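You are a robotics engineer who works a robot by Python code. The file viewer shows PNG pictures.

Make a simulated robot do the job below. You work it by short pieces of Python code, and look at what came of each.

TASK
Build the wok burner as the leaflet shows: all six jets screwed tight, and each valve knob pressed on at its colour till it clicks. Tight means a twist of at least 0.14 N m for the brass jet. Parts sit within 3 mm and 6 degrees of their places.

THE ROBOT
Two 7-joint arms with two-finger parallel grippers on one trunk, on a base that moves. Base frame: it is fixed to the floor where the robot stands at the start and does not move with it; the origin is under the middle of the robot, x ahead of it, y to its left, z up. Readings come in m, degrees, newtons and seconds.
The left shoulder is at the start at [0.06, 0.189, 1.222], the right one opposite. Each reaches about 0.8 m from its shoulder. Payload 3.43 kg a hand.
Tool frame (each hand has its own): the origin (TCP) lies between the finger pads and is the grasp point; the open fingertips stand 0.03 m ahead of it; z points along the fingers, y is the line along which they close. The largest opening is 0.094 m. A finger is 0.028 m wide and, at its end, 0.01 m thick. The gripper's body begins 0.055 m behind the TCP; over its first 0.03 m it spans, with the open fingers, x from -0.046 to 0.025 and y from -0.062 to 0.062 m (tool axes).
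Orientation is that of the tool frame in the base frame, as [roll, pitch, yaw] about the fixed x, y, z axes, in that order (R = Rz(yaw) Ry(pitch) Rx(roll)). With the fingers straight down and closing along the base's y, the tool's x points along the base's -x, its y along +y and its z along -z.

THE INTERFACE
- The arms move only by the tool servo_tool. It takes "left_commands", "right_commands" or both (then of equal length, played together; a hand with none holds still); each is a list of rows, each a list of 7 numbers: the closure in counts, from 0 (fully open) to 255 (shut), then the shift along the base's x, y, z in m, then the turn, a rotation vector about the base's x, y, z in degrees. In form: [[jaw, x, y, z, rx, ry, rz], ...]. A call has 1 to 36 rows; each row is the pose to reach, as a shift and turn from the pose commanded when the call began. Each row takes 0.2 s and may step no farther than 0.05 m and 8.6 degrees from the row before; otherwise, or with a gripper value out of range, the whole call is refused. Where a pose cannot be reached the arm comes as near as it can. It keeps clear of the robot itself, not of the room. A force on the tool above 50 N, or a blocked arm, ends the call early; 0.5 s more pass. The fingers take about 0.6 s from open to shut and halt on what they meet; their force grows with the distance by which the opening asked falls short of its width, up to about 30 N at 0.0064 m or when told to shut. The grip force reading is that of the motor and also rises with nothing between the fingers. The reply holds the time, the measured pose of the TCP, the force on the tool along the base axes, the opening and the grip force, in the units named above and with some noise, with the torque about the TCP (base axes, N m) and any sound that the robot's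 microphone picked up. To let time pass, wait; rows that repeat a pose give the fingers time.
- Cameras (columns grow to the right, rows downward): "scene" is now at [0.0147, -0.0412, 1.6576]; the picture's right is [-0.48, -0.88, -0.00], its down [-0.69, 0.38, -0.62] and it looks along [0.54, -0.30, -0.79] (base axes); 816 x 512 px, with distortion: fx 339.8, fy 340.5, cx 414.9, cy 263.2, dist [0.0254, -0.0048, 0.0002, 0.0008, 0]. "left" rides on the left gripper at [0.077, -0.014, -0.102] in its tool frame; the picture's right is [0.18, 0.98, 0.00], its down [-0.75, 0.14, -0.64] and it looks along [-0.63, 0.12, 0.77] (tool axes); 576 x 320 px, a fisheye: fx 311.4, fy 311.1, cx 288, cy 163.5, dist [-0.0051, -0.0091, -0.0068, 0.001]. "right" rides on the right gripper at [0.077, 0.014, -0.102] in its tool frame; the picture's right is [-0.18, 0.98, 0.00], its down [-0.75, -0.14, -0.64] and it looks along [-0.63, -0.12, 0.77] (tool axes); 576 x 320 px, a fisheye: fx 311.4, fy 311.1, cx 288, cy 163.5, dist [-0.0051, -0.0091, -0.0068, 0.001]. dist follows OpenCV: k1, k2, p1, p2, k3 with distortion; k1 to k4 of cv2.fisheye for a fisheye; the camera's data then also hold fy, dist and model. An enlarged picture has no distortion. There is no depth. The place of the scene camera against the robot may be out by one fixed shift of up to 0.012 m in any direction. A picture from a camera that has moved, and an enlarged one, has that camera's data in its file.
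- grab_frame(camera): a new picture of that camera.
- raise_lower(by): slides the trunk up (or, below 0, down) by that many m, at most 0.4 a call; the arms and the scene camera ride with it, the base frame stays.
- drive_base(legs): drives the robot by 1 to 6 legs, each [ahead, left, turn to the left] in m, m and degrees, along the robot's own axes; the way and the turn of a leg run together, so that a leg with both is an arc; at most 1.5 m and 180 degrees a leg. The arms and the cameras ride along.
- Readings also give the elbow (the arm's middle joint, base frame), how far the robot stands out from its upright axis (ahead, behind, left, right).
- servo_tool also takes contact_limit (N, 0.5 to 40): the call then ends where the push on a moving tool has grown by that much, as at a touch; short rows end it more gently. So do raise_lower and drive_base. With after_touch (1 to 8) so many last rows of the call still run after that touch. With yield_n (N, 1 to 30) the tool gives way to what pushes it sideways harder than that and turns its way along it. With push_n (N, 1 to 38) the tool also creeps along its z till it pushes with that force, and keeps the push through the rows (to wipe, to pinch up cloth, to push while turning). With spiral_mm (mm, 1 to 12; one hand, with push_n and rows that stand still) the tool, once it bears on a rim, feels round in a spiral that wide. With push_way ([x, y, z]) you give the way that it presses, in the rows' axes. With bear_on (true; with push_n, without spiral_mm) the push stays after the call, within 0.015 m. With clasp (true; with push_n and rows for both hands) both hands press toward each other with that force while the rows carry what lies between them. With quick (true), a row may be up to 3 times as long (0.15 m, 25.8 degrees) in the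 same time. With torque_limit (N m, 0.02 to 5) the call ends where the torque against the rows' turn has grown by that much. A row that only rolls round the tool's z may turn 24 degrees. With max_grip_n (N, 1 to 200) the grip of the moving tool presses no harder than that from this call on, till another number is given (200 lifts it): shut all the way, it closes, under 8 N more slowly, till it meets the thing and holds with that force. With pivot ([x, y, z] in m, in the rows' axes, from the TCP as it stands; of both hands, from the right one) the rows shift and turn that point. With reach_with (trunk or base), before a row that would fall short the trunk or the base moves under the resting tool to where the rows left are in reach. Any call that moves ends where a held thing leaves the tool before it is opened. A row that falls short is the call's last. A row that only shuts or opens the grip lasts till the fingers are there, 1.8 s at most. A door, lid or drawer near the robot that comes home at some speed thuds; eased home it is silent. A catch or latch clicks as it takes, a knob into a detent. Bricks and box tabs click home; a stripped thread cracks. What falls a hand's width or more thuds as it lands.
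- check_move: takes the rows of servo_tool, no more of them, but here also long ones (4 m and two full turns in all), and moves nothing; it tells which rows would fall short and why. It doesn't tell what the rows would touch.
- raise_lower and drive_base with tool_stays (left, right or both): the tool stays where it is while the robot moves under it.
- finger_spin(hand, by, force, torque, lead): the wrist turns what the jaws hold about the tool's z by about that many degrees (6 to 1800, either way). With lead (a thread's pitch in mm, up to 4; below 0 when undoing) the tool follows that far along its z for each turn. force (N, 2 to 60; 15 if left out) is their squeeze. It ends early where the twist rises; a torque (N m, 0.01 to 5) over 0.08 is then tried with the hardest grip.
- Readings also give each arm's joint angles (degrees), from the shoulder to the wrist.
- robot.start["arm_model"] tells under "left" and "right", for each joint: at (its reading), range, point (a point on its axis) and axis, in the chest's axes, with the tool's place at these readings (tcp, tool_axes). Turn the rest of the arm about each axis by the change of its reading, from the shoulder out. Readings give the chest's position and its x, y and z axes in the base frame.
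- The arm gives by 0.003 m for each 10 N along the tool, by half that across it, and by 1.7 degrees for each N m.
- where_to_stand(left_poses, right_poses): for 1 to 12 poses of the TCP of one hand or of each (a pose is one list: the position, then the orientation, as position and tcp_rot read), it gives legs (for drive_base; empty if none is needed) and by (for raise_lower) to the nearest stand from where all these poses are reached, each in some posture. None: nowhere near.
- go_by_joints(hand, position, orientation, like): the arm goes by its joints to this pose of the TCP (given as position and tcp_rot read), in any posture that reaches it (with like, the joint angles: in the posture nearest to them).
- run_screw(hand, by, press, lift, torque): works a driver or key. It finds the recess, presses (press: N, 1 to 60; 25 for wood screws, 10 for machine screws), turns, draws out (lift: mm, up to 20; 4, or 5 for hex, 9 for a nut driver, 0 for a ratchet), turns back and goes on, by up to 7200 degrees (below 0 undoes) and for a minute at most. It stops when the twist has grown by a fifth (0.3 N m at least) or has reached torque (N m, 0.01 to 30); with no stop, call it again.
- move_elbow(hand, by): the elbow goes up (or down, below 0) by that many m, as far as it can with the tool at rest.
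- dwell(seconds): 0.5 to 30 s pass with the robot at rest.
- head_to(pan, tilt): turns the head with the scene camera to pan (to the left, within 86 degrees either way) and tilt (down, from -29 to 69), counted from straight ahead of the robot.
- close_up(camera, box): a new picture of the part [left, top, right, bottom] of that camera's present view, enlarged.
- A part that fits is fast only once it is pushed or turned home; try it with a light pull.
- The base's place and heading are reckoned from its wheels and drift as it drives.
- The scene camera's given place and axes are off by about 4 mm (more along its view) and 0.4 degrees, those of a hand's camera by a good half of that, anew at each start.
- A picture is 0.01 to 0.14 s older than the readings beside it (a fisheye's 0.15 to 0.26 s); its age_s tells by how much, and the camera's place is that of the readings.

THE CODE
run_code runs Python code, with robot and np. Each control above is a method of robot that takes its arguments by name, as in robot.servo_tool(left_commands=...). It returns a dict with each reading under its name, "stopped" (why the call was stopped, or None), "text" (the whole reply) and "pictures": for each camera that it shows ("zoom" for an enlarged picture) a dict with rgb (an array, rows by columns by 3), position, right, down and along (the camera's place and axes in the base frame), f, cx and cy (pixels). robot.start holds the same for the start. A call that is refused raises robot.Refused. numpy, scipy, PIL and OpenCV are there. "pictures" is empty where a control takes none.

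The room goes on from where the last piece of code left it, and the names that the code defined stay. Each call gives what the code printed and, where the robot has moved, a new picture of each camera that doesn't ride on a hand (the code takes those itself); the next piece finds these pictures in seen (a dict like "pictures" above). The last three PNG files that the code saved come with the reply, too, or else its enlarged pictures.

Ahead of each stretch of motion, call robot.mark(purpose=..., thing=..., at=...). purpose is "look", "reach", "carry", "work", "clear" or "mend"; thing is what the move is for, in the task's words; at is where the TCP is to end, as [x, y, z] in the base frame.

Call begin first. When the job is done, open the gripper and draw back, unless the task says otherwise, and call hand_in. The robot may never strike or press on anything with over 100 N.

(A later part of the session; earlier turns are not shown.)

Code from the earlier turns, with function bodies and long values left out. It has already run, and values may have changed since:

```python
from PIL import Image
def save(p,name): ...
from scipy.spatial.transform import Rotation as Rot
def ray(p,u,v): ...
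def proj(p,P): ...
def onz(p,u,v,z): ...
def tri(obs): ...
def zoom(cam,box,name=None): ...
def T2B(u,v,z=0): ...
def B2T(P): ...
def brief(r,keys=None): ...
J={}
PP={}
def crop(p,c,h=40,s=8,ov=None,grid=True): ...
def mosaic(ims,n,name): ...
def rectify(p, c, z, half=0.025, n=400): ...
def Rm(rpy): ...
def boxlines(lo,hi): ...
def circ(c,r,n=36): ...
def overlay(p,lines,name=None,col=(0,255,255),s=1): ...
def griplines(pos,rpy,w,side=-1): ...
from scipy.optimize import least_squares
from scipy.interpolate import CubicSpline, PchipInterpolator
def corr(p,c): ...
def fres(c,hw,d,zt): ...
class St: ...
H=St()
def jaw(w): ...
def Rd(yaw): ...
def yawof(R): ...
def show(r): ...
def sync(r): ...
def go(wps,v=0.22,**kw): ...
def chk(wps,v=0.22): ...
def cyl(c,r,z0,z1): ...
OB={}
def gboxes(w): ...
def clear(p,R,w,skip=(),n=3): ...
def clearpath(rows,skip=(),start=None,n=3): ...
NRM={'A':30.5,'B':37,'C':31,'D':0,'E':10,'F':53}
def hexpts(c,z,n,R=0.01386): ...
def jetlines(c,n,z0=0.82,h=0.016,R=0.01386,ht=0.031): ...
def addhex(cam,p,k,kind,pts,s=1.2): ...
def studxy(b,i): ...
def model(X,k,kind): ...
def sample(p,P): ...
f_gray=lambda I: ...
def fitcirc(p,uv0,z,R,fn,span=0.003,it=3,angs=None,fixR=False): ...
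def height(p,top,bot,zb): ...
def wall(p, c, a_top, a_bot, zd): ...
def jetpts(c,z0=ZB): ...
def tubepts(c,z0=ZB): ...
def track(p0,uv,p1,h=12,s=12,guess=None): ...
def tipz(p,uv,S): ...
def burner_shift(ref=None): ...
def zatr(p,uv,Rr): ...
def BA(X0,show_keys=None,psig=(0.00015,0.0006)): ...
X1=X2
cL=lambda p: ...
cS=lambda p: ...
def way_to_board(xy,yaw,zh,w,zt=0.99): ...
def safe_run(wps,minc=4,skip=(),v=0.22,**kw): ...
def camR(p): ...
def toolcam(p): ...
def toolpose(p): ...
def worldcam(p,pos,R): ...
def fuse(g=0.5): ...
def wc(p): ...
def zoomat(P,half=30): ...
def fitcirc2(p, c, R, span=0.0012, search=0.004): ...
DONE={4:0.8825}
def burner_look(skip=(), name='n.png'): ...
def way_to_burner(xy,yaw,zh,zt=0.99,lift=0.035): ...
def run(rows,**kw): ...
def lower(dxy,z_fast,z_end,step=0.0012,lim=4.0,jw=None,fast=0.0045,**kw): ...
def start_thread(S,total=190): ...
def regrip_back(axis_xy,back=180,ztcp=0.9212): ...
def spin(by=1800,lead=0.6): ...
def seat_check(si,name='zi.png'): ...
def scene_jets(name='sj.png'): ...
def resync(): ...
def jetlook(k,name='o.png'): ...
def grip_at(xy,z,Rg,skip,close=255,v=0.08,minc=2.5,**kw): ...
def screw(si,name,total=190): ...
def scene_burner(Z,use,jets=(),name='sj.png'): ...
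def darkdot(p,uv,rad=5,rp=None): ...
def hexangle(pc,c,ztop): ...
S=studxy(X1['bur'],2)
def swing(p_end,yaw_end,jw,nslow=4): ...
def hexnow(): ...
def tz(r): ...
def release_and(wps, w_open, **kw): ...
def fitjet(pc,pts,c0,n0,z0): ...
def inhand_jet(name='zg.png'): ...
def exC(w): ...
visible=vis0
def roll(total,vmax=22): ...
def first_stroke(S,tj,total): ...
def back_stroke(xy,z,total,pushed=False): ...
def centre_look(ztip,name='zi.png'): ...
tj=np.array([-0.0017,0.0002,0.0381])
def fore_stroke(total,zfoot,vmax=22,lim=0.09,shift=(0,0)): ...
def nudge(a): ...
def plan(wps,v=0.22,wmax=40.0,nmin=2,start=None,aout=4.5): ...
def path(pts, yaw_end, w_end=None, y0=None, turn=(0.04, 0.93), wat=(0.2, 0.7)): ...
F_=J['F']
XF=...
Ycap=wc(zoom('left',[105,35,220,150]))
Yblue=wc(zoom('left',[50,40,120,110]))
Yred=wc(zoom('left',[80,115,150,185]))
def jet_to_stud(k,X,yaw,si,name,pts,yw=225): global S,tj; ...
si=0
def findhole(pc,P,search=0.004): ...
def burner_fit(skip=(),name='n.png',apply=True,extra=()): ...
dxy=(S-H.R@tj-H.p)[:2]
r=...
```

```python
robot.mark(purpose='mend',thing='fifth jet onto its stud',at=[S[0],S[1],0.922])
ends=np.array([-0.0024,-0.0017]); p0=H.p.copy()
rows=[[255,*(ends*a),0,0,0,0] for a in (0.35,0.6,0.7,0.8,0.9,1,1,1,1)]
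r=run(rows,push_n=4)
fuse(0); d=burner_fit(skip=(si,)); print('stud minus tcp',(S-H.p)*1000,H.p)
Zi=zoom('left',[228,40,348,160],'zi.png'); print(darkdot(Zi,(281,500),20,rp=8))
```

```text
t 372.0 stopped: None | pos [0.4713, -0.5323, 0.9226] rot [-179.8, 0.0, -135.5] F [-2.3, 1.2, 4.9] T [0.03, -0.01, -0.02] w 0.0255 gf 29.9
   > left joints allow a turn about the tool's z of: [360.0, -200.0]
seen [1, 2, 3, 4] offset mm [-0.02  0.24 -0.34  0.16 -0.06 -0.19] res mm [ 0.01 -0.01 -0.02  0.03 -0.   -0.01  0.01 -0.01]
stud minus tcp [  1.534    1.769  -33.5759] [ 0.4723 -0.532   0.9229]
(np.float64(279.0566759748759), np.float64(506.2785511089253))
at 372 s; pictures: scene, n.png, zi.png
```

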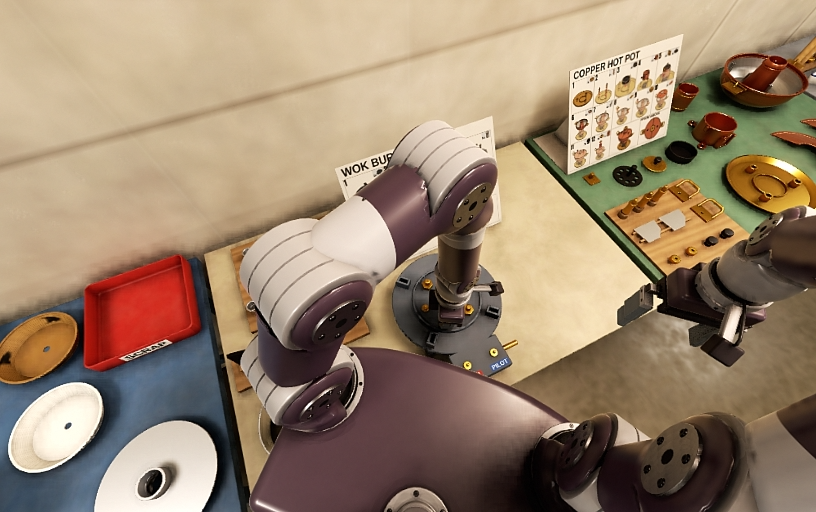

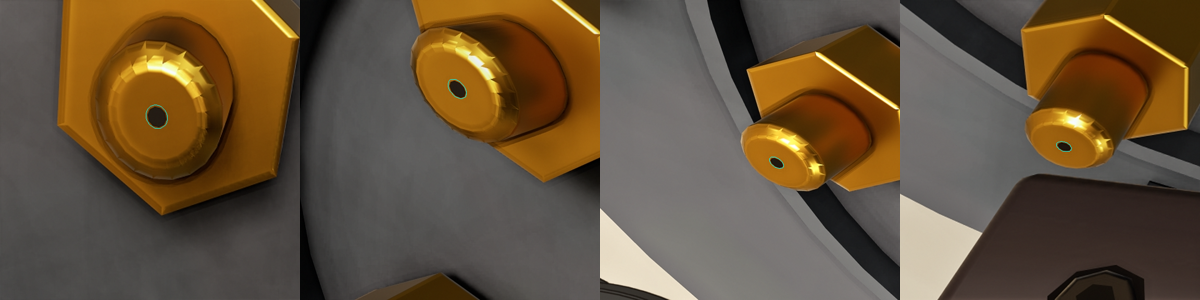

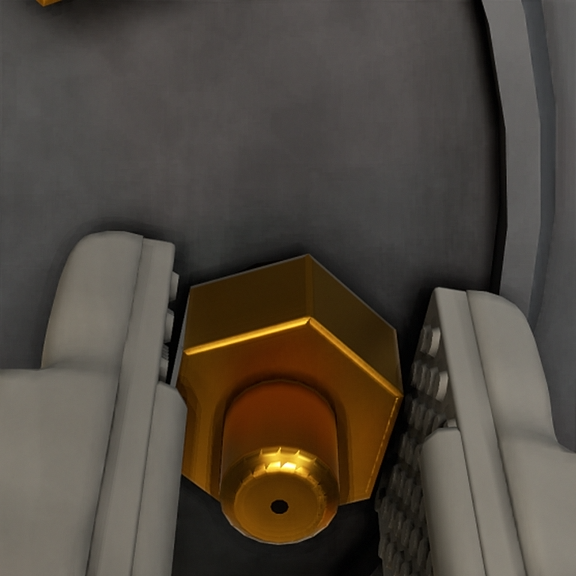

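```python
def screw_down(S,tj,name,first=285):
    robot.mark(purpose='work',thing='screw the '+name+' tight',at=[S[0],S[1],0.921])
    F0=np.array(H.last['left_ft_force'])
    r=first_stroke(S,tj,first)
    if r['stopped']: return None
    F1=np.array(r['left_ft_force']); AX=S+np.r_[(F0+F1)[:2]*0.00015/2,0]
    r=back_stroke(AX,0.9212,300,pushed=True); zf=0.8845
    for k,(vm,lim) in enumerate([(22,0.09),(11,0.085),(7.3,0.08),(7.3,0.08)]):
        if r['stopped'] or r['left_position'][2]<0.9188: print('check height'); return None
        r=fore_stroke(300 if vm>8 else 240,zf,vmax=vm,lim=lim); zf=max(0.8823,zf-0.001)
        if r is None: return None
        if r['stopped']: return r
        if np.linalg.norm(r['left_ft_force'][:2])>10: print('side load'); return None
        r=back_stroke(AX*0.5+H.axis*0.5,0.9210,300); AX=H.p.copy()
def tighten():
    n=hexnow(); tot=0; a=11
    for i in range(6):
        t=nudge(a); tot+=a
        if t>=0.205: break
        a=float(np.clip((0.235-t)/0.011,2.5,10))
    print('added',tot); hexnow(); return t
tj=np.array([-0.0023,0.0,0.0374])
r=screw_down(S,tj,'fifth jet')
if r and 'torque' in r['stopped']: t=tighten()
```

```text
t 375.6 stopped: None | pos [0.4732, -0.532, 0.9234] rot [-179.9, -0.3, -60.2] F [-0.6, 1.1, 6.1] T [0.01, 0.04, 0.0] w 0.0255 gf 30.1
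   > left joints allow a turn about the tool's z of: [180.0, -360.0]
z 0.9228999999999999 -> 0.9234
t 379.7 stopped: None | pos [0.4731, -0.529, 0.923] rot [-180.0, -0.1, -120.0] F [-0.8, -0.9, 0.1] T [0.02, 0.03, 0.01] w 0.0364 gf 0.0
   > left joints allow a turn about the tool's z of: [360.0, -180.0]
t 380.2 stopped: None | pos [0.4726, -0.5289, 0.9231] rot [180.0, -0.1, -120.3] F [-0.9, -0.3, 0.3] T [0.04, 0.07, 0.04] w 0.0255 gf 30.4
   > left joints allow a turn about the tool's z of: [360.0, -180.0]
tip px [282.9 494.2] jet off the axis, mm [-0.09  0.28]
t 383.8 stopped: None | pos [0.4728, -0.5302, 0.9209] rot [180.0, -0.1, -60.5] F [-0.3, -0.9, -0.4] T [-0.05, 0.0, -0.02] w 0.0255 gf 29.8
   > left joints allow a turn about the tool's z of: [180.0, -360.0]
turned 300.2
t 387.6 stopped: None | pos [0.4729, -0.5306, 0.921] rot [-179.9, 0.1, -119.9] F [0.4, -0.5, 0.9] T [0.01, 0.01, 0.0] w 0.0367 gf 0.0
   > left joints allow a turn about the tool's z of: [360.0, -180.0]
t 388.2 stopped: None | pos [0.4729, -0.5304, 0.9214] rot [-179.9, 0.1, -120.1] F [0.8, -1.8, -0.3] T [0.0, -0.01, 0.04] w 0.0254 gf 30.2
   > left joints allow a turn about the tool's z of: [360.0, -180.0]
tip px [282.1 493.7] jet off the axis, mm [0.16 0.75]
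t 394.5 stopped: None | pos [0.473, -0.5305, 0.9204] rot [-180.0, -0.1, -60.6] F [-4.0, -0.2, -0.2] T [-0.04, 0.03, 0.01] w 0.0254 gf 30.0
   > left joints allow a turn about the tool's z of: [180.0, -360.0]
turned 300.5
t 398.3 stopped: None | pos [0.4745, -0.5284, 0.9213] rot [-179.7, -0.1, -120.1] F [0.1, -0.1, 1.4] T [0.0, 0.0, 0.02] w 0.0364 gf 0.0
   > left joints allow a turn about the tool's z of: [360.0, -180.0]
t 398.9 stopped: None | pos [0.474, -0.5282, 0.9217] rot [-179.8, -0.1, -120.1] F [-1.7, 0.1, 0.4] T [-0.03, 0.05, 0.02] w 0.0252 gf 29.8
   > left joints allow a turn about the tool's z of: [360.0, -180.0]
tip px [283.2 477. ] jet off the axis, mm [-0.38 -0.43]
t 404.6 stopped: stopped in row 27 (left hand): the torque grew by the amount asked; the commanded pose is now the measured one | pos [0.4722, -0.5306, 0.9206] rot [180.0, -0.2, 63.7] F [0.6, -1.0, 0.7] T [0.0, 0.0, -0.06] w 0.0254 gf 30.1
   > left joints allow a turn about the tool's z of: [310.0, -360.0]
   > stopped in row 27 (left hand): the torque grew by the amount asked; the commanded pose is now the measured one
turned 176.2
tip px [283.9 477.2] flats 25.0 yaw 63.7
405.6 yaw 53.6 T [-0.09, -0.05, 0.21] F [0.3, -0.8, -0.7] []
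added 11
tip px [283.7 477.2] flats 14.0 yaw 52.7
at 406 s; pictures: scene, zi.png
```

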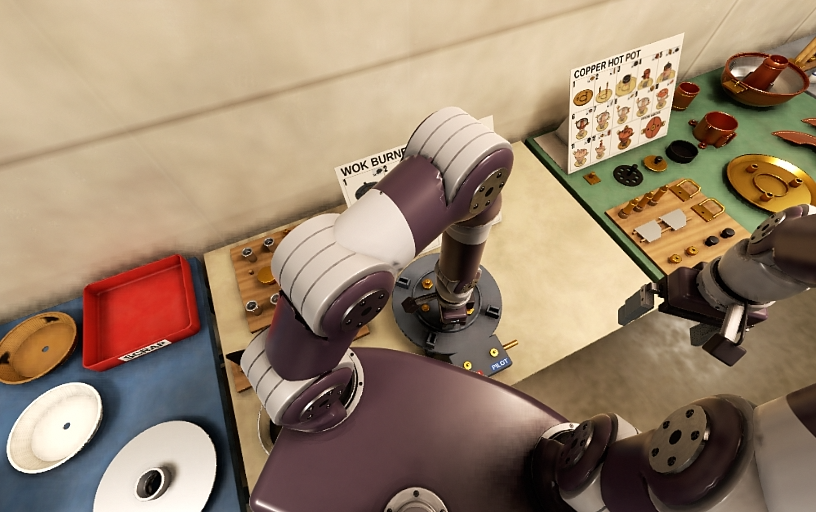

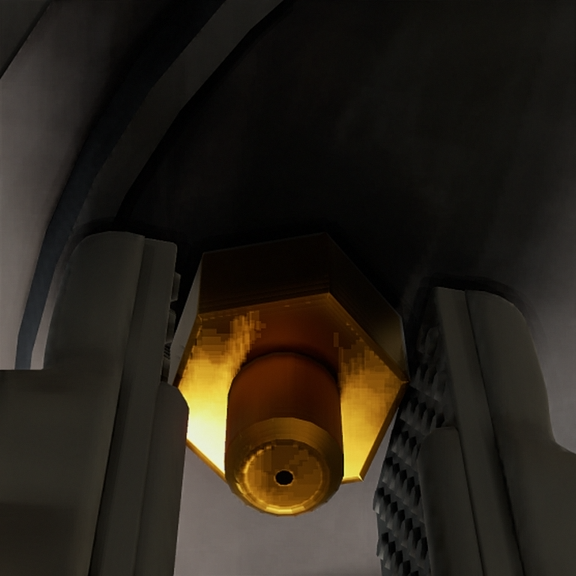

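```python
print(H.last['chest position'],H.last['left_joint angles'],H.last['right_position'])
def meas():
    fuse(0); q,R=toolpose(H.pic)
    H.mp=(q+np.array(H.last['left_position']))/2; H.mR=Rot.from_matrix([Rm(H.last['left_tcp_rot']),R]).mean().as_matrix()
    print('commanded',H.p,'measured',H.mp); return H.pic
def wm(p): return worldcam(p,H.mp,H.mR)
ZB=0.8312
def jetlook(k,name='o.png'):
    save(meas(),'l.png'); Z=zoom('left',[228,40,348,160]); pc=wm(Z)
    X=findhole(pc,np.r_[J[k][:2],ZB+0.0277],0.005)
    print('pos',X,'moved',(X-J[k])[:2]*1000)
    overlay(pc,jetlines(X,NRM[k],ZB,0.0138,0.0134,0.0277),name); return Z,X
meas(); H.p=np.r_[(H.mp[:2]+S[:2]-[0.0003,0.0003])/2,H.mp[2]]; H.R=Rd(H.last['left_tcp_rot'][2]-0.4)
DONE[0]=0.882; OB['s0']=jetpts(studxy(X1['bur'],0),0.8825)
E_=J['E']
print([(y,clear([E_[0],E_[1],0.8672],Rd(y),0.036,skip=('jetE',),n=3)) for y in (220,)])
robot.mark(purpose='reach',thing='sixth jet',at=[*E_[:2],0.8675])
r=release_and(lambda:path([H.p+[0,0,0.025],[0.51,-0.515,0.98],[0.68,-0.43,1.005],[0.88,-0.375,0.98],[E_[0]-0.005,E_[1]+0.001,0.935],[E_[0],E_[1],0.901]],220,0.036,turn=(0.0,0.94)),0.037,minc=2)
if r:
    Zs12=zoom('scene',[400,262,496,338]); b=scene_burner(Zs12,[0,5,4,3,2,1],[0,1,2,3,4])
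    ZjE,XE=jetlook('E')
```

```text
[0.2859, -0.2904, 1.2205] [-31.5, 32.6, 30.0, 116.0, -8.0, 1.6, -26.7] [0.1919, -0.6932, 1.1552]
commanded [ 0.4729 -0.5304  0.9204] measured [ 0.472  -0.5313  0.921 ]
[(220, [(np.float64(7.5), 't5', 'F+'), (np.float64(18.2), 'peg1', 'f-'), (np.float64(32.3), 'red', 'F+')])]
30 [(4.6, 's0', 'f+', 0), (7.7, 'rim', 'f-', 0), (11.7, 'sock1', 'f-', 0), (12.3, 't5', 'f+', 28)]
t 413.0 stopped: None | pos [0.9719, -0.3896, 0.9013] rot [179.9, -0.1, -140.5] F [-0.1, 0.8, -0.6] T [0.02, -0.03, 0.0] w 0.0361 gf 0.1
   > left joints allow a turn about the tool's z of: [220.0, -110.0]
shift mm [-0.31 -0.19] turn deg -0.01 res [-0.11  0.08  0.    0.11  0.11 -0.02  0.08 -0.11  0.02 -0.09 -0.11  0.02]
 jet 0 foot z 0.8823 side mm 0.05
 jet 1 foot z 0.8821 side mm 0.09
 jet 2 foot z 0.882 side mm 0.02
 jet 3 foot z 0.882 side mm 0.0
 jet 4 foot z 0.882 side mm 0.07
commanded [ 0.9728 -0.3899  0.901 ] measured [ 0.9718 -0.3903  0.9012]
pos [ 0.972  -0.3905  0.8589] moved [-0.828  -0.5218]
at 413 s; pictures: scene, sj.png, l.png, o.png
```

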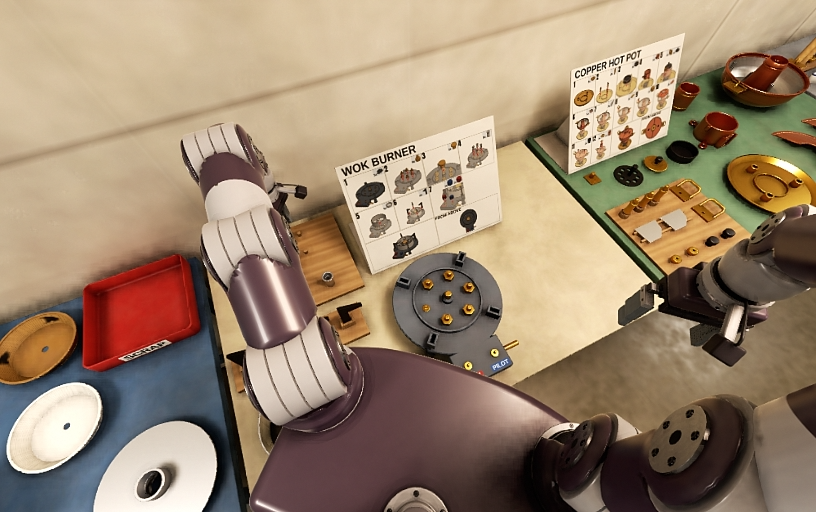

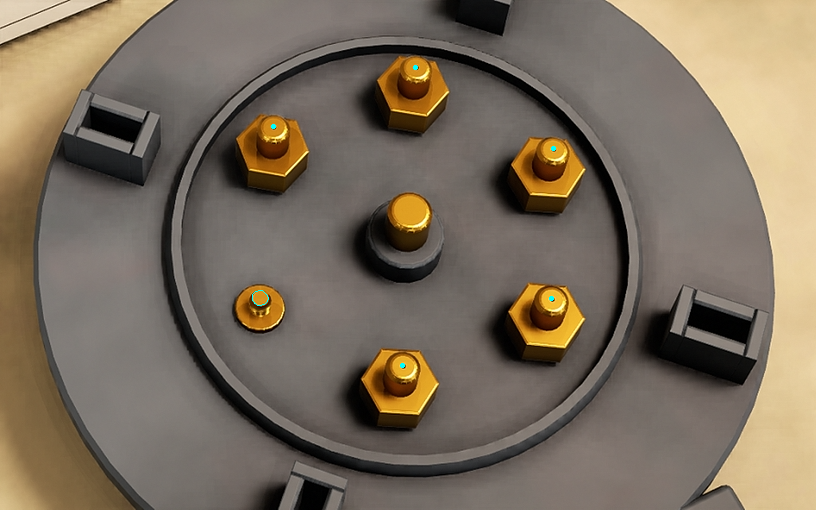

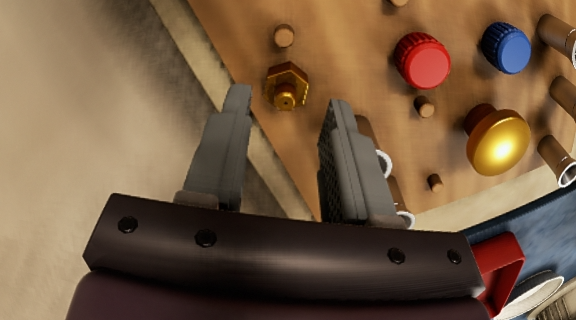

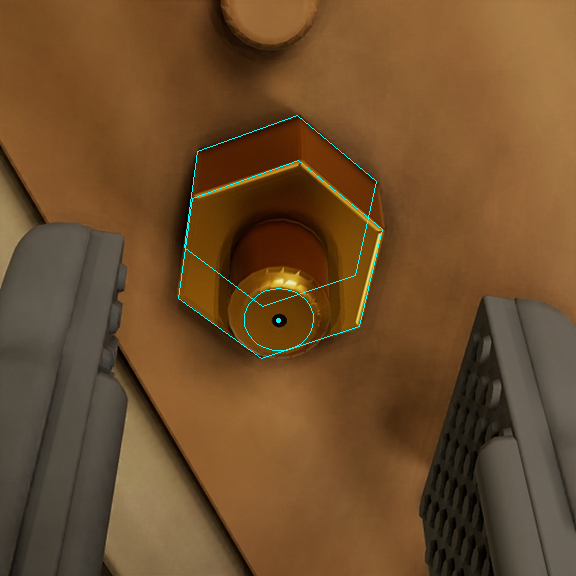

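```python
Ycap2=wm(zoom('left',[450,90,545,185])); Yblue2=wm(zoom('left',[472,14,542,84])); Yred2=wm(zoom('left',[385,22,460,97]))
mosaic([Image.fromarray(y['rgb']) for y in (Ycap2,Yblue2,Yred2)],3,'parts2.png')
r=grip_at(XE,0.8668,Rd(220),('jetE',))
assert r and not r['stopped'] and 0.023<r['left_grip_width']<0.028
meas(); Z=zoom('left',[228,40,348,160]); q=darkdot(Z,(280,506),26,rp=8)
dep=(H.p[2]+H.mp[2])/2-0.8310; tj=onz(toolcam(Z),*q,dep-0.0277); tj[2]=dep; print(q,tj); del OB['jetE']
si=5; S=studxy(X1['bur'],si); yw=225; T=S-Rd(yw)@tj
robot.mark(purpose='carry',thing='sixth jet to its stud',at=[S[0],S[1],0.922])
r=safe_run(path([H.p+[0,0,0.035],[0.92,-0.385,0.965],[0.72,-0.43,1.005],np.r_[T[:2]+[0.012,0.006],0.975],np.r_[T[:2],0.945]],yw,y0=220),minc=3)
assert r and not r['stopped']
r=go([(np.r_[T[:2],0.9305],H.R,255)],v=0.04)
meas(); d=burner_fit(skip=(si,)); dxy=(S-H.R@tj-H.p)[:2]; print(H.p,dxy)
```

```text
[(8.1, 't5', 'F+', 2), (17.4, 'peg1', 'f-', 2), (31.7, 'red', 'F+', 3)]
t 414.5 stopped: None | pos [0.9724, -0.3898, 0.8676] rot [179.8, -0.2, -140.5] F [0.5, 0.3, 0.2] T [-0.01, -0.03, 0.0] w 0.0257 gf 29.8
   > left joints allow a turn about the tool's z of: [220.0, -110.0]
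commanded [ 0.972  -0.3905  0.8668] measured [ 0.9718 -0.3896  0.8679]
(np.float64(281.7614986675959), np.float64(504.3449926156408)) [-0.0015  0.0003  0.0363]
17 [(11.9, 'peg1', 'f-', 0), (23.5, 't5', 'F+', 0), (30.0, 'post', 'f-', 16), (30.8, 'rim', 'f+', 16)]
t 419.0 stopped: None | pos [0.5275, -0.518, 0.9439] rot [179.9, 0.0, -135.1] F [-1.1, 1.1, -1.1] T [-0.02, 0.0, -0.02] w 0.0257 gf 29.7
   > left joints allow a turn about the tool's z of: [360.0, -210.0]
t 419.9 stopped: None | pos [0.5288, -0.5175, 0.929] rot [180.0, 0.0, -135.1] F [0.6, 1.4, -0.8] T [0.0, -0.01, -0.02] w 0.0257 gf 30.1
   > left joints allow a turn about the tool's z of: [360.0, -210.0]
commanded [ 0.5295 -0.5183  0.9305] measured [ 0.5279 -0.5179  0.9295]
seen [0, 4] offset mm [ 0.88  0.86 -1.1   0.05 -0.03  0.15] res mm [ 0.02 -0.02 -0.02  0.02]
[ 0.5286 -0.5192  0.9316] [0.0009 0.0009]
at 420 s; pictures: scene, parts2.png, n.png
```

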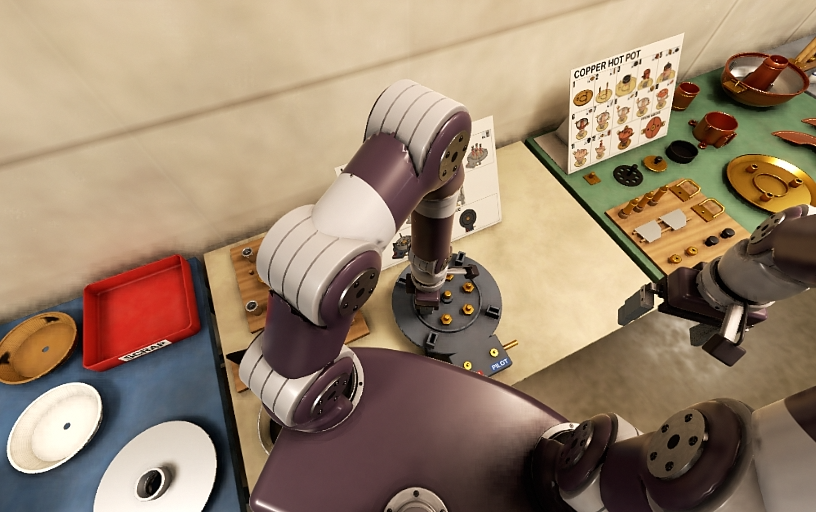

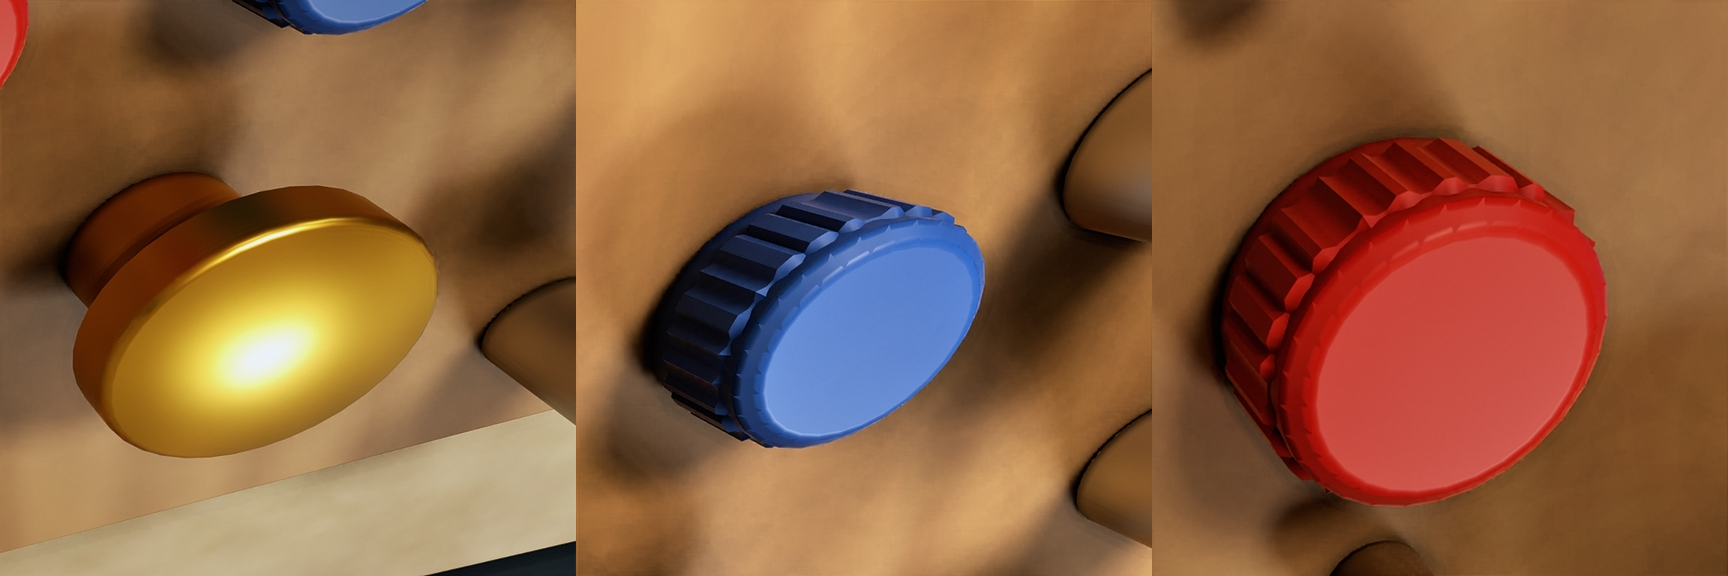

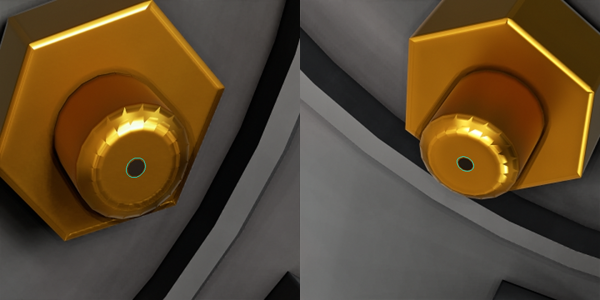

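```python
robot.mark(purpose='carry',thing='sixth jet onto its stud',at=[S[0],S[1],0.922])
r=lower((0.0004,0.0004),0.9290,0.9180,fast=0.002)
meas(); d=burner_fit(skip=(si,)); print('stud in tool',(S-H.p)@H.R*1000,H.p)
```

```text
t 421.6 stopped: stopped in row 6 (left hand): the force on the tool changed by as much as was asked; the commanded pose now lies on the row's line, as far along as the tool got | pos [0.5285, -0.5178, 0.9261] rot [180.0, 0.0, -135.1] F [0.3, 0.0, -0.1] T [0.01, 0.01, -0.02] w 0.0257 gf 30.6
   > left joints allow a turn about the tool's z of: [360.0, -210.0]
   > stopped in row 6 (left hand): the force on the tool changed by as much as was asked; the commanded pose now lies on the row's line, as far along as the tool got
commanded [ 0.529  -0.5188  0.9261] measured [ 0.5284 -0.5181  0.9256]
seen [0, 4] offset mm [-0.83  0.06  0.37 -0.01  0.04 -0.14] res mm [-0.    0.02  0.   -0.02]
stud in tool [-1.5699  0.8878 36.366 ] [ 0.5299 -0.5188  0.9257]
at 422 s; pictures: scene, n.png
```

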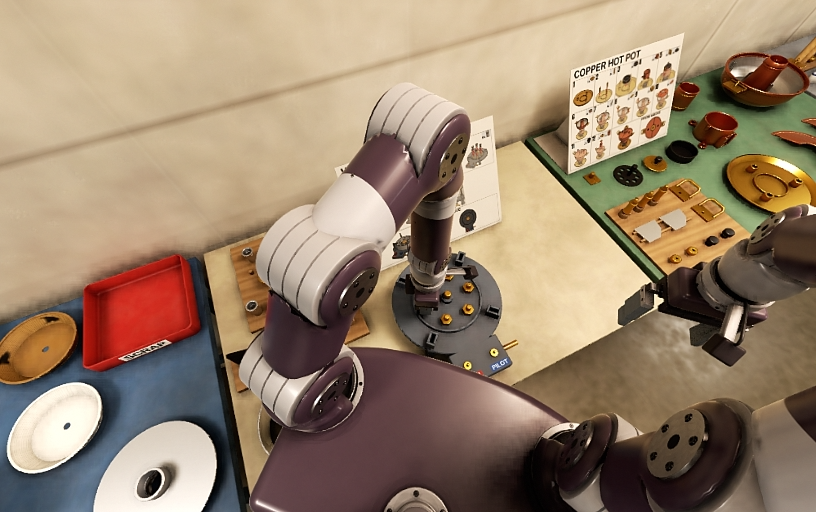

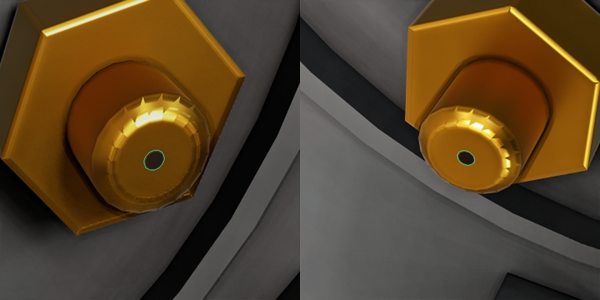

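```python
ends=(H.R@np.array([0.0001,0.0008,0]))[:2]
r=run([[255,*(ends*a),0,0,0,0] for a in (0.5,0.9,1,1,1,1,1)],push_n=4)
meas(); d=burner_fit(skip=(si,)); t_=(S-H.p)@H.R; print('stud in tool',t_*1000,H.p)
if H.p[2]<0.9232:
    tj=np.array([t_[0],0.0,H.p[2]-0.8855])
    r=screw_down(S,tj,'sixth jet')
    if r and 'torque' in r['stopped']: t=tighten()
```

```text
t 423.1 stopped: None | pos [0.5284, -0.5173, 0.9218] rot [180.0, 0.0, -135.1] F [-0.1, -0.3, 2.4] T [0.0, 0.02, 0.0] w 0.0257 gf 30.2
   > left joints allow a turn about the tool's z of: [360.0, -210.0]
commanded [ 0.5292 -0.5183  0.9218] measured [ 0.5281 -0.5175  0.9223]
seen [0, 4] offset mm [-0.22 -0.05 -0.54  0.04  0.03 -0.03] res mm [ 0.01 -0.   -0.01  0.  ]
stud in tool [-1.476   0.2107 32.9765] [ 0.5295 -0.5183  0.9223]
t 426.8 stopped: None | pos [0.5305, -0.5171, 0.921] rot [180.0, 0.1, -60.7] F [0.0, -1.6, 5.9] T [-0.03, 0.05, 0.02] w 0.0257 gf 30.1
   > left joints allow a turn about the tool's z of: [170.0, -360.0]
z 0.9223389960799762 -> 0.921
t 430.8 stopped: None | pos [0.5288, -0.5166, 0.92] rot [179.7, 0.0, -119.9] F [0.4, 0.7, -0.4] T [0.0, 0.01, 0.01] w 0.0367 gf 0.0
   > left joints allow a turn about the tool's z of: [360.0, -190.0]
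t 431.4 stopped: None | pos [0.5288, -0.518, 0.9217] rot [179.7, 0.0, -120.4] F [1.0, 0.1, -0.3] T [-0.04, -0.03, 0.02] w 0.0258 gf 29.9
   > left joints allow a turn about the tool's z of: [360.0, -190.0]
tip px [282.7 501.2] jet off the axis, mm [0.21 1.07]
t 434.7 stopped: None | pos [0.5293, -0.5167, 0.9209] rot [179.8, -0.1, -60.4] F [-3.0, 0.0, 0.2] T [0.01, 0.08, 0.0] w 0.0258 gf 30.3
   > left joints allow a turn about the tool's z of: [170.0, -360.0]
turned 300.0
t 438.7 stopped: None | pos [0.529, -0.5156, 0.9218] rot [179.9, 0.1, -120.1] F [0.8, 0.7, 0.2] T [-0.01, -0.04, 0.02] w 0.0369 gf 0.0
   > left joints allow a turn about the tool's z of: [360.0, -190.0]
t 439.2 stopped: None | pos [0.5291, -0.5161, 0.9215] rot [180.0, 0.1, -120.1] F [1.6, 0.1, 1.6] T [0.01, -0.06, 0.01] w 0.0254 gf 29.8
   > left joints allow a turn about the tool's z of: [360.0, -190.0]
tip px [282.9 488.6] jet off the axis, mm [-0.12  0.19]
t 445.4 stopped: None | pos [0.5283, -0.5172, 0.9196] rot [179.9, -0.2, -60.5] F [-2.0, -2.4, -0.1] T [-0.08, 0.07, 0.03] w 0.0254 gf 29.9
   > left joints allow a turn about the tool's z of: [170.0, -360.0]
turned 300.4
t 449.5 stopped: None | pos [0.5282, -0.5158, 0.9206] rot [179.8, 0.0, -120.1] F [-0.2, 0.5, -0.2] T [-0.02, -0.04, -0.01] w 0.0367 gf 0.1
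   > left joints allow a turn about the tool's z of: [360.0, -190.0]
t 450.1 stopped: None | pos [0.5297, -0.5157, 0.9212] rot [180.0, -0.1, -120.1] F [1.9, -0.7, 0.3] T [0.0, -0.05, 0.03] w 0.0256 gf 29.8
   > left joints allow a turn about the tool's z of: [360.0, -190.0]
tip px [283.8 479.8] jet off the axis, mm [-0.32 -0.1 ]
t 455.7 stopped: stopped in row 26 (left hand): the torque grew by the amount asked; the commanded pose is now the measured one | pos [0.5298, -0.5168, 0.9196] rot [179.8, -0.1, 66.5] F [-0.6, 0.5, -1.1] T [-0.01, -0.01, -0.1] w 0.0255 gf 29.5
   > left joints allow a turn about the tool's z of: [300.0, -360.0]
   > stopped in row 26 (left hand): the torque grew by the amount asked; the commanded pose is now the measured one
turned 173.4
tip px [283.6 482.4] flats 30.0 yaw 66.5
456.7 yaw 56.2 T [-0.03, -0.11, 0.26] F [1.4, 3.1, 0.2] []
added 11
tip px [283.3 481.9] flats 17.0 yaw 55.5
at 457 s; pictures: scene, n.png, zi.png
```

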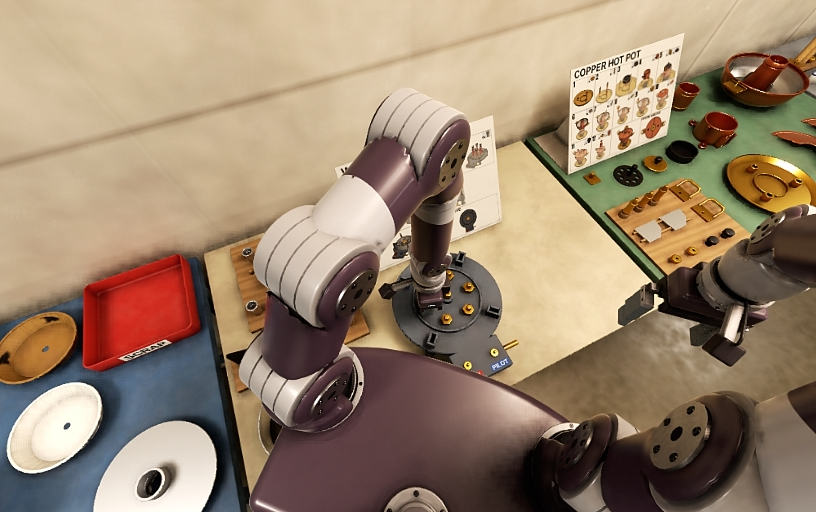

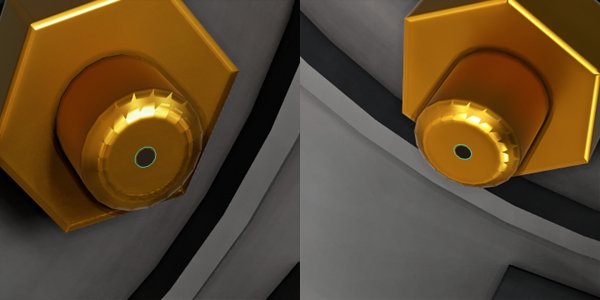

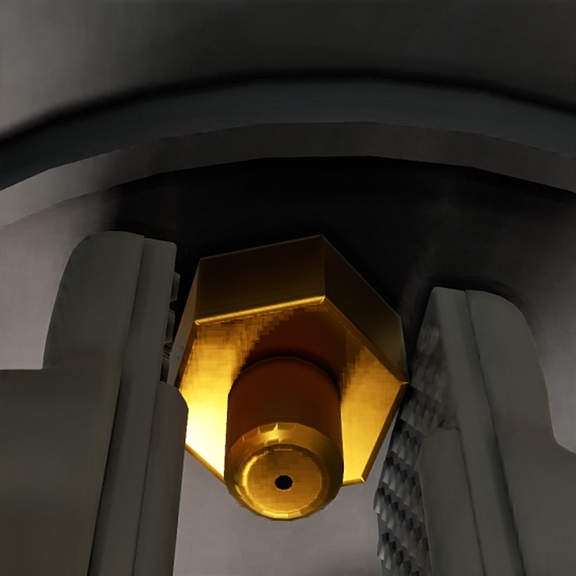

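```python
def fit_circle_pts(views,x0):
    # views: (camera, list of edge pixels); level circle x,y,z,R
    def res(x): return np.concatenate([[(np.linalg.norm(onz(p,*uv,x[2])[:2]-x[:2])-x[3])/0.0002 for uv in pts] for p,pts in views])
    s=least_squares(res,x0,x_scale=0.001); return s.x,np.abs(s.fun).max()*0.2
f_red=lambda I:(I[...,0]-I[...,1])/(I.sum(-1)+30); f_blue=lambda I:(I[...,2]-I[...,0])/(I.sum(-1)+30)
im=[overlay(Ycap,[circ([0.876,-0.2806,0.8645],0.025),circ([0.876,-0.2806,0.857],0.025)]),overlay(Ycap2,[circ([0.876,-0.2806,0.8645],0.025),circ([0.876,-0.2806,0.857],0.025),circ([0.876,-0.2806,0.8312],0.015)])]
im+=[overlay(y,[circ(PP[k],0.0125),circ([*PP[k][:2],0.8312],0.016)]) for y,k in [(Yblue,'blue'),(Yblue2,'blue'),(Yred,'red'),(Yred2,'red')]]
mosaic(im,3,'parts.png')
```

```text
at 457 s; pictures: parts.png
```

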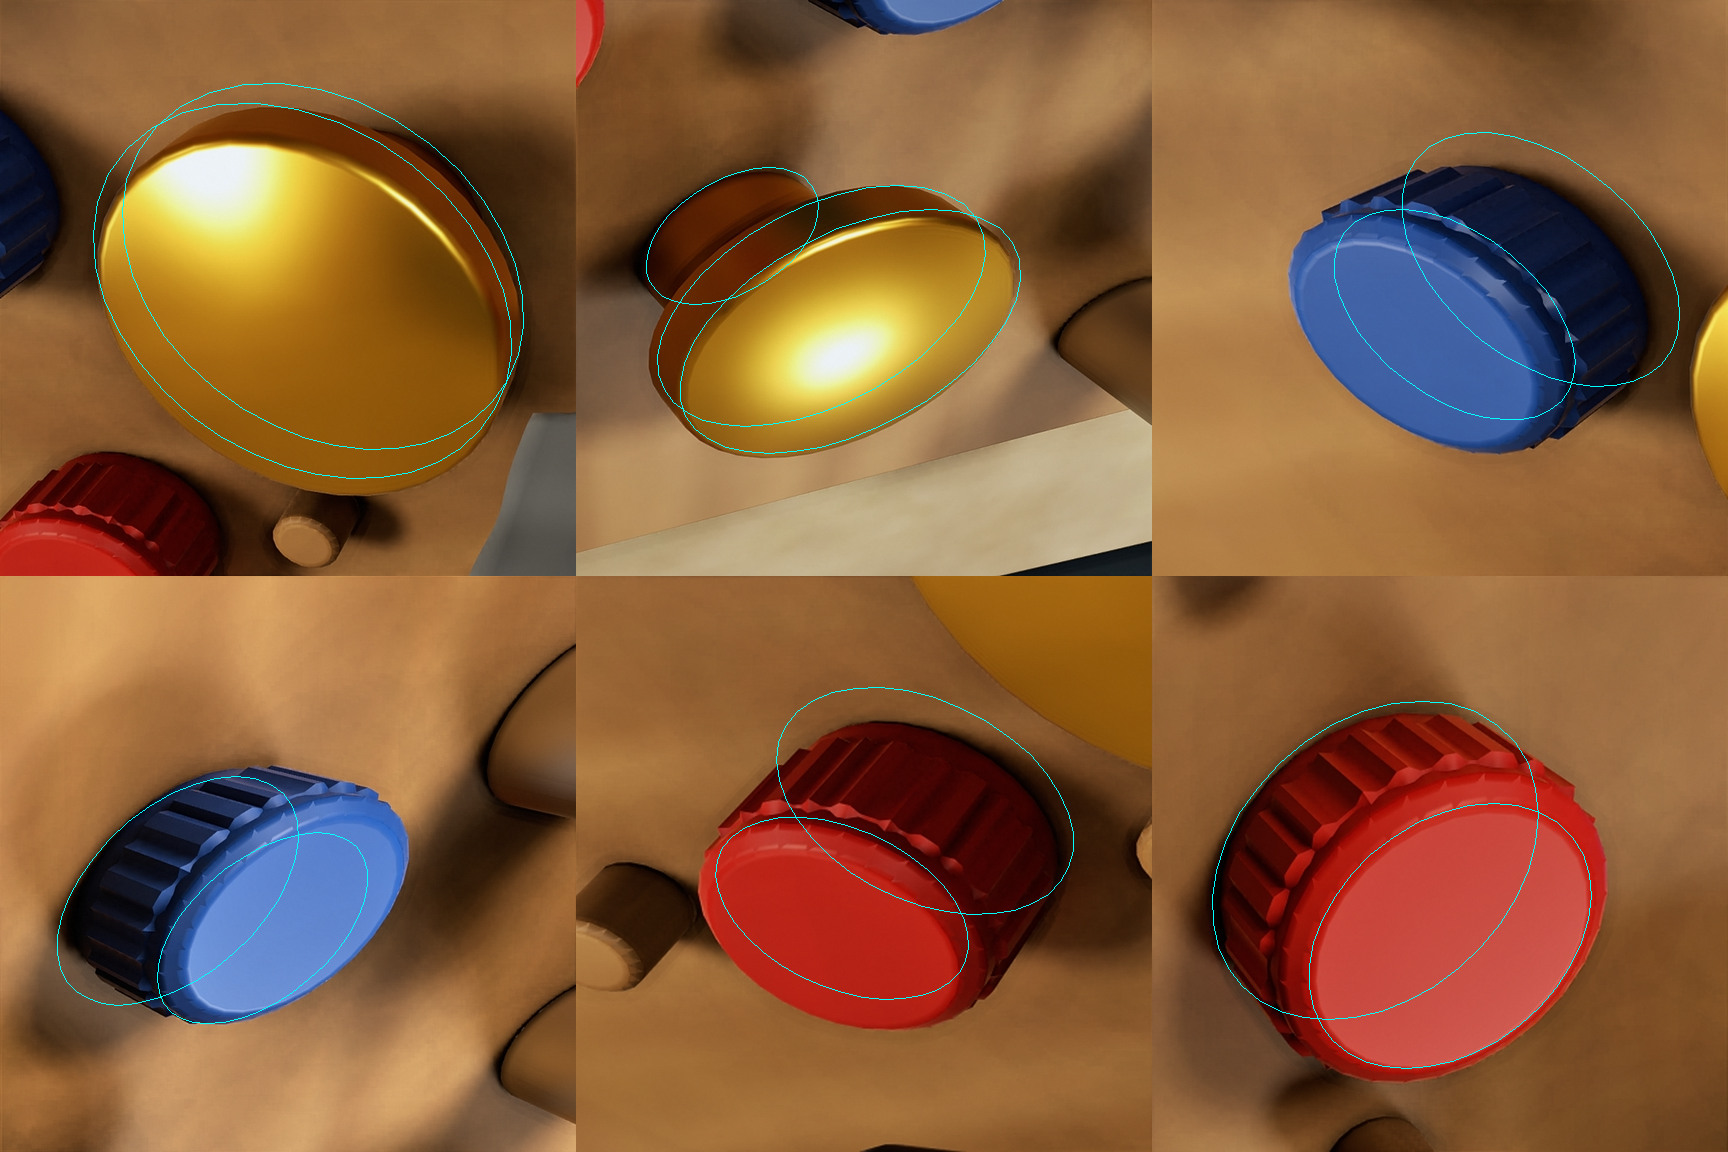

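```python
capx,e=fit_circle_pts([(Ycap,[(104,240),(130,183),(235,146),(380,182),(460,245),(160,397),(350,495),(470,450)]),(Ycap2,[(110,385),(200,265),(300,220),(400,230),(437,275),(380,380),(200,457)])],[0.876,-0.28,0.864,0.0245]); print(capx,e)
CAPXY=np.array([0.8765,-0.2812]); OB['cap']=np.vstack([cyl(CAPXY,0.025,0.856,0.865),cyl(CAPXY,0.015,ZB,0.86)])
DONE[5]=0.882; OB['s5']=jetpts(studxy(X1['bur'],5),0.8825)
for y in (56,75,90,110,130,150): print(y,[(float(a),b,c) for a,b,c in clear([*CAPXY,0.876],Rd(y),0.062,skip=('cap',),n=3)])
meas(); H.p=np.r_[(H.mp[:2]+S[:2]-[0.0003,0.0003])/2,H.mp[2]]; H.R=Rd(H.last['left_tcp_rot'][2]-0.4)
```

```text
[ 0.8777 -0.2819  0.8663  0.0241] 1.2184096438174334
56 [(7.3, 'peg2', 'f+'), (18.9, 't3', 'F-'), (24.3, 'red', 'f+')]
75 [(11.6, 'peg2', 'f+'), (20.7, 't3', 'F-'), (25.0, 'peg3', 'f+')]
90 [(17.5, 'peg3', 'f+'), (18.1, 'blue', 'f-'), (18.8, 't3', 'F-')]
110 [(5.1, 'blue', 'f-'), (17.7, 'peg3', 'f+'), (23.9, 't3', 'F-')]
130 [(0.0, 'blue', 'f-'), (16.7, 'peg3', 'f+'), (25.2, 't2', 'F-')]
150 [(1.3, 'blue', 'f-'), (19.3, 'peg3', 'f+'), (27.9, 'red', 'f-')]
commanded [ 0.5298 -0.5168  0.9204] measured [ 0.5295 -0.5175  0.92  ]
at 457 s; pictures: none, as the robot has not moved
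```

```python
robot.mark(purpose='reach',thing='centre cap',at=[*CAPXY,0.877])
r=release_and(lambda:path([H.p+[0,0,0.025],[0.56,-0.495,0.985],[0.68,-0.42,1.005],[0.83,-0.31,0.98],[CAPXY[0]-0.004,CAPXY[1]-0.003,0.94],[*CAPXY,0.908]],90,0.064,turn=(0.05,0.8)),0.037,minc=2)
if r:
    Zs12=zoom('scene',[400,262,496,338]); b=scene_burner(Zs12,[0,5,4,3,2,1],[0,1,2,3,4,5])
    save(meas(),'l.png'); Zc=wm(zoom('left',[208,30,368,190]))
    overlay(Zc,[circ([*CAPXY,0.865],0.0243),circ([*CAPXY,0.857],0.025)],'o.png',s=2)
```

```text
15 [(4.8, 's5', 'f+', 0), (8.6, 'rim', 'f-', 0), (14.2, 's4', 'f+', 0), (14.8, 'cap', 'f-', 14)]
t 461.4 stopped: None | pos [0.8742, -0.2812, 0.9077] rot [179.8, 0.1, 90.0] F [-0.1, 0.2, 0.8] T [0.01, -0.02, 0.0] w 0.0634 gf 0.0
   > left joints allow a turn about the tool's z of: [80.0, -250.0]
shift mm [-0.35 -0.23] turn deg 0.01 res [-0.1   0.09 -0.03  0.09  0.09 -0.03  0.11 -0.09  0.02 -0.1  -0.09  0.04]
 jet 0 foot z 0.8823 side mm 0.03
 jet 1 foot z 0.8822 side mm 0.06
 jet 2 foot z 0.882 side mm 0.03
 jet 3 foot z 0.882 side mm 0.03
 jet 4 foot z 0.882 side mm 0.04
 jet 5 foot z 0.8822 side mm 0.04
commanded [ 0.8765 -0.2812  0.908 ] measured [ 0.8741 -0.2815  0.9073]
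at 461 s; pictures: scene, sj.png, l.png, o.png
```

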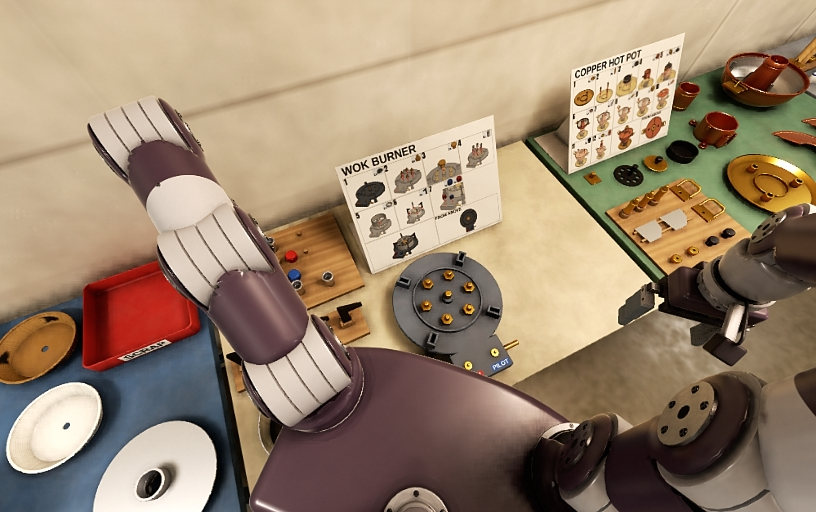

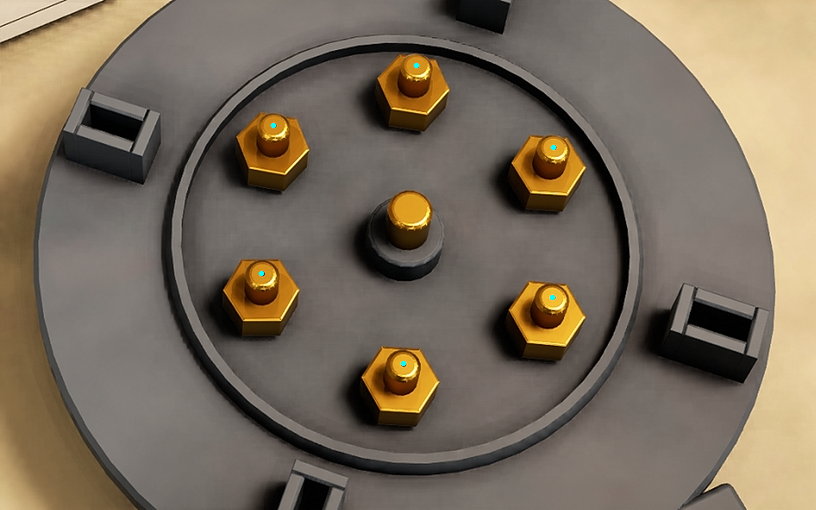

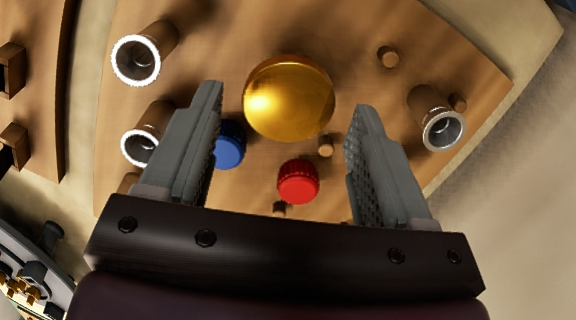

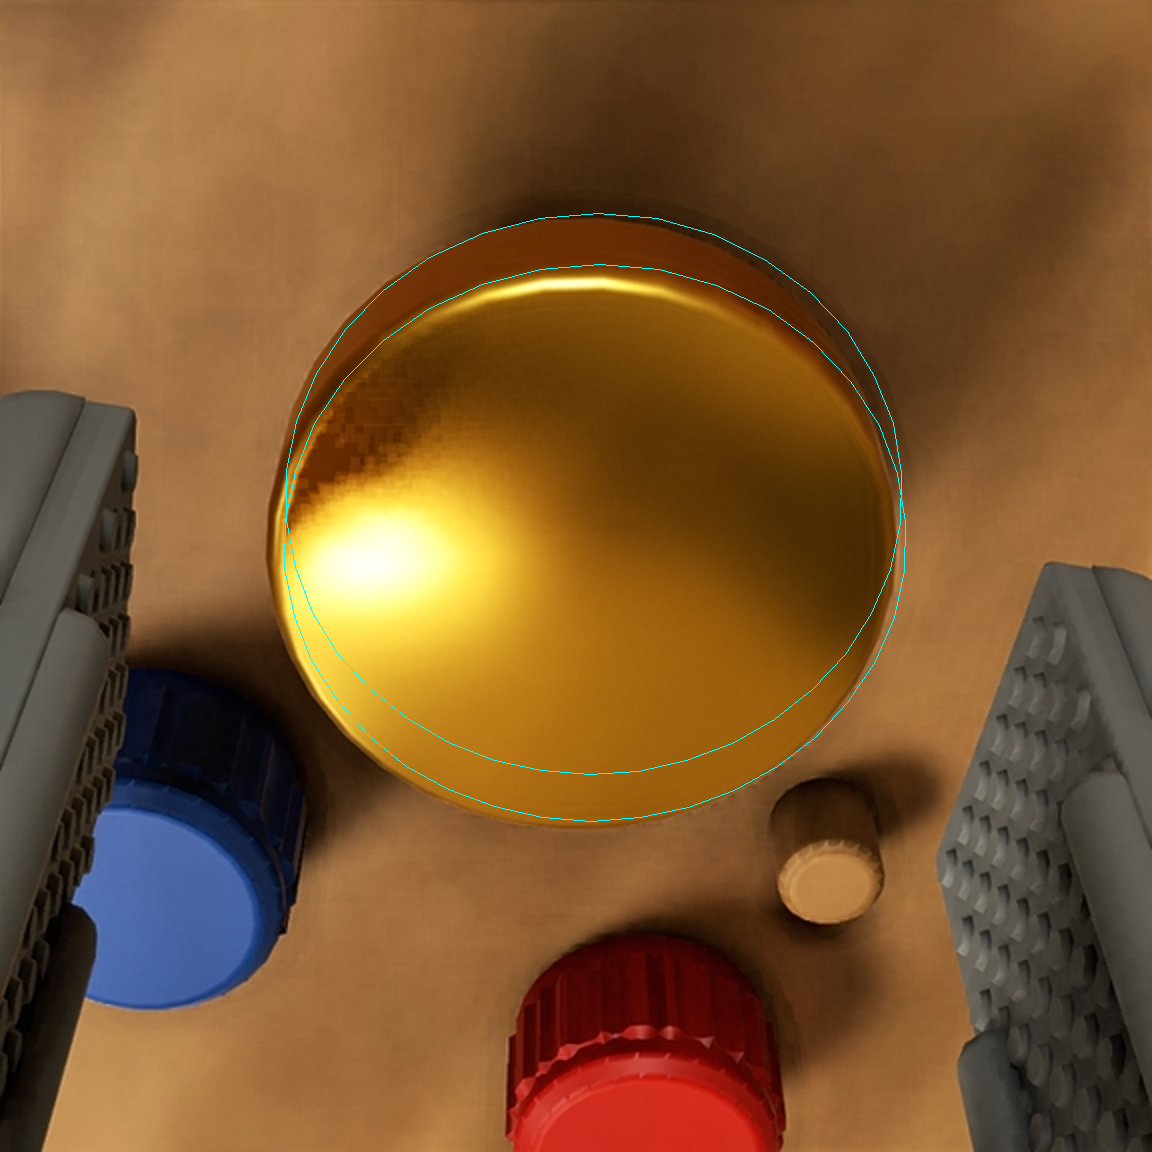

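```python
pc_=[(400,775),(570,827),(760,780),(860,680),(270,560),(895,540),(450,313),(590,280),(700,300)]
capx,e=fit_circle_pts([(Zc,[(u/2,v/2) for u,v in pc_]),(Ycap2,[(110,385),(200,265),(300,220),(400,230),(437,275),(380,380),(200,457)])],[0.876,-0.28,0.864,0.0245]); print(capx,e)
Yt3=wm(zoom('left',[96,20,186,110])); Yt6=wm(zoom('left',[395,75,485,165]))
r=grip_at(capx,0.8775,Rd(90),('cap',))
meas(); Zc2=zoom('left',[208,50,368,210]); tcx=toolcam(Zc2)
overlay(wm(Zc2),[circ(capx[:3],capx[3]),circ([*capx[:2],0.857],0.025)],'o.png',s=2)
```

```text
[ 0.8763 -0.2817  0.8659  0.0241] 1.1773581344334156
[(17.4, 'peg3', 'f+', 2), (17.6, 'blue', 'f-', 1), (17.9, 't3', 'F-', 2)]
t 463.3 stopped: None | pos [0.874, -0.2815, 0.8786] rot [179.9, 0.0, 89.9] F [1.6, 0.5, 1.1] T [0.04, -0.03, -0.02] w 0.0483 gf 30.6
   > left joints allow a turn about the tool's z of: [80.0, -250.0]
commanded [ 0.8763 -0.2817  0.8775] measured [ 0.8747 -0.2817  0.8788]
at 463 s; pictures: scene, o.png
```

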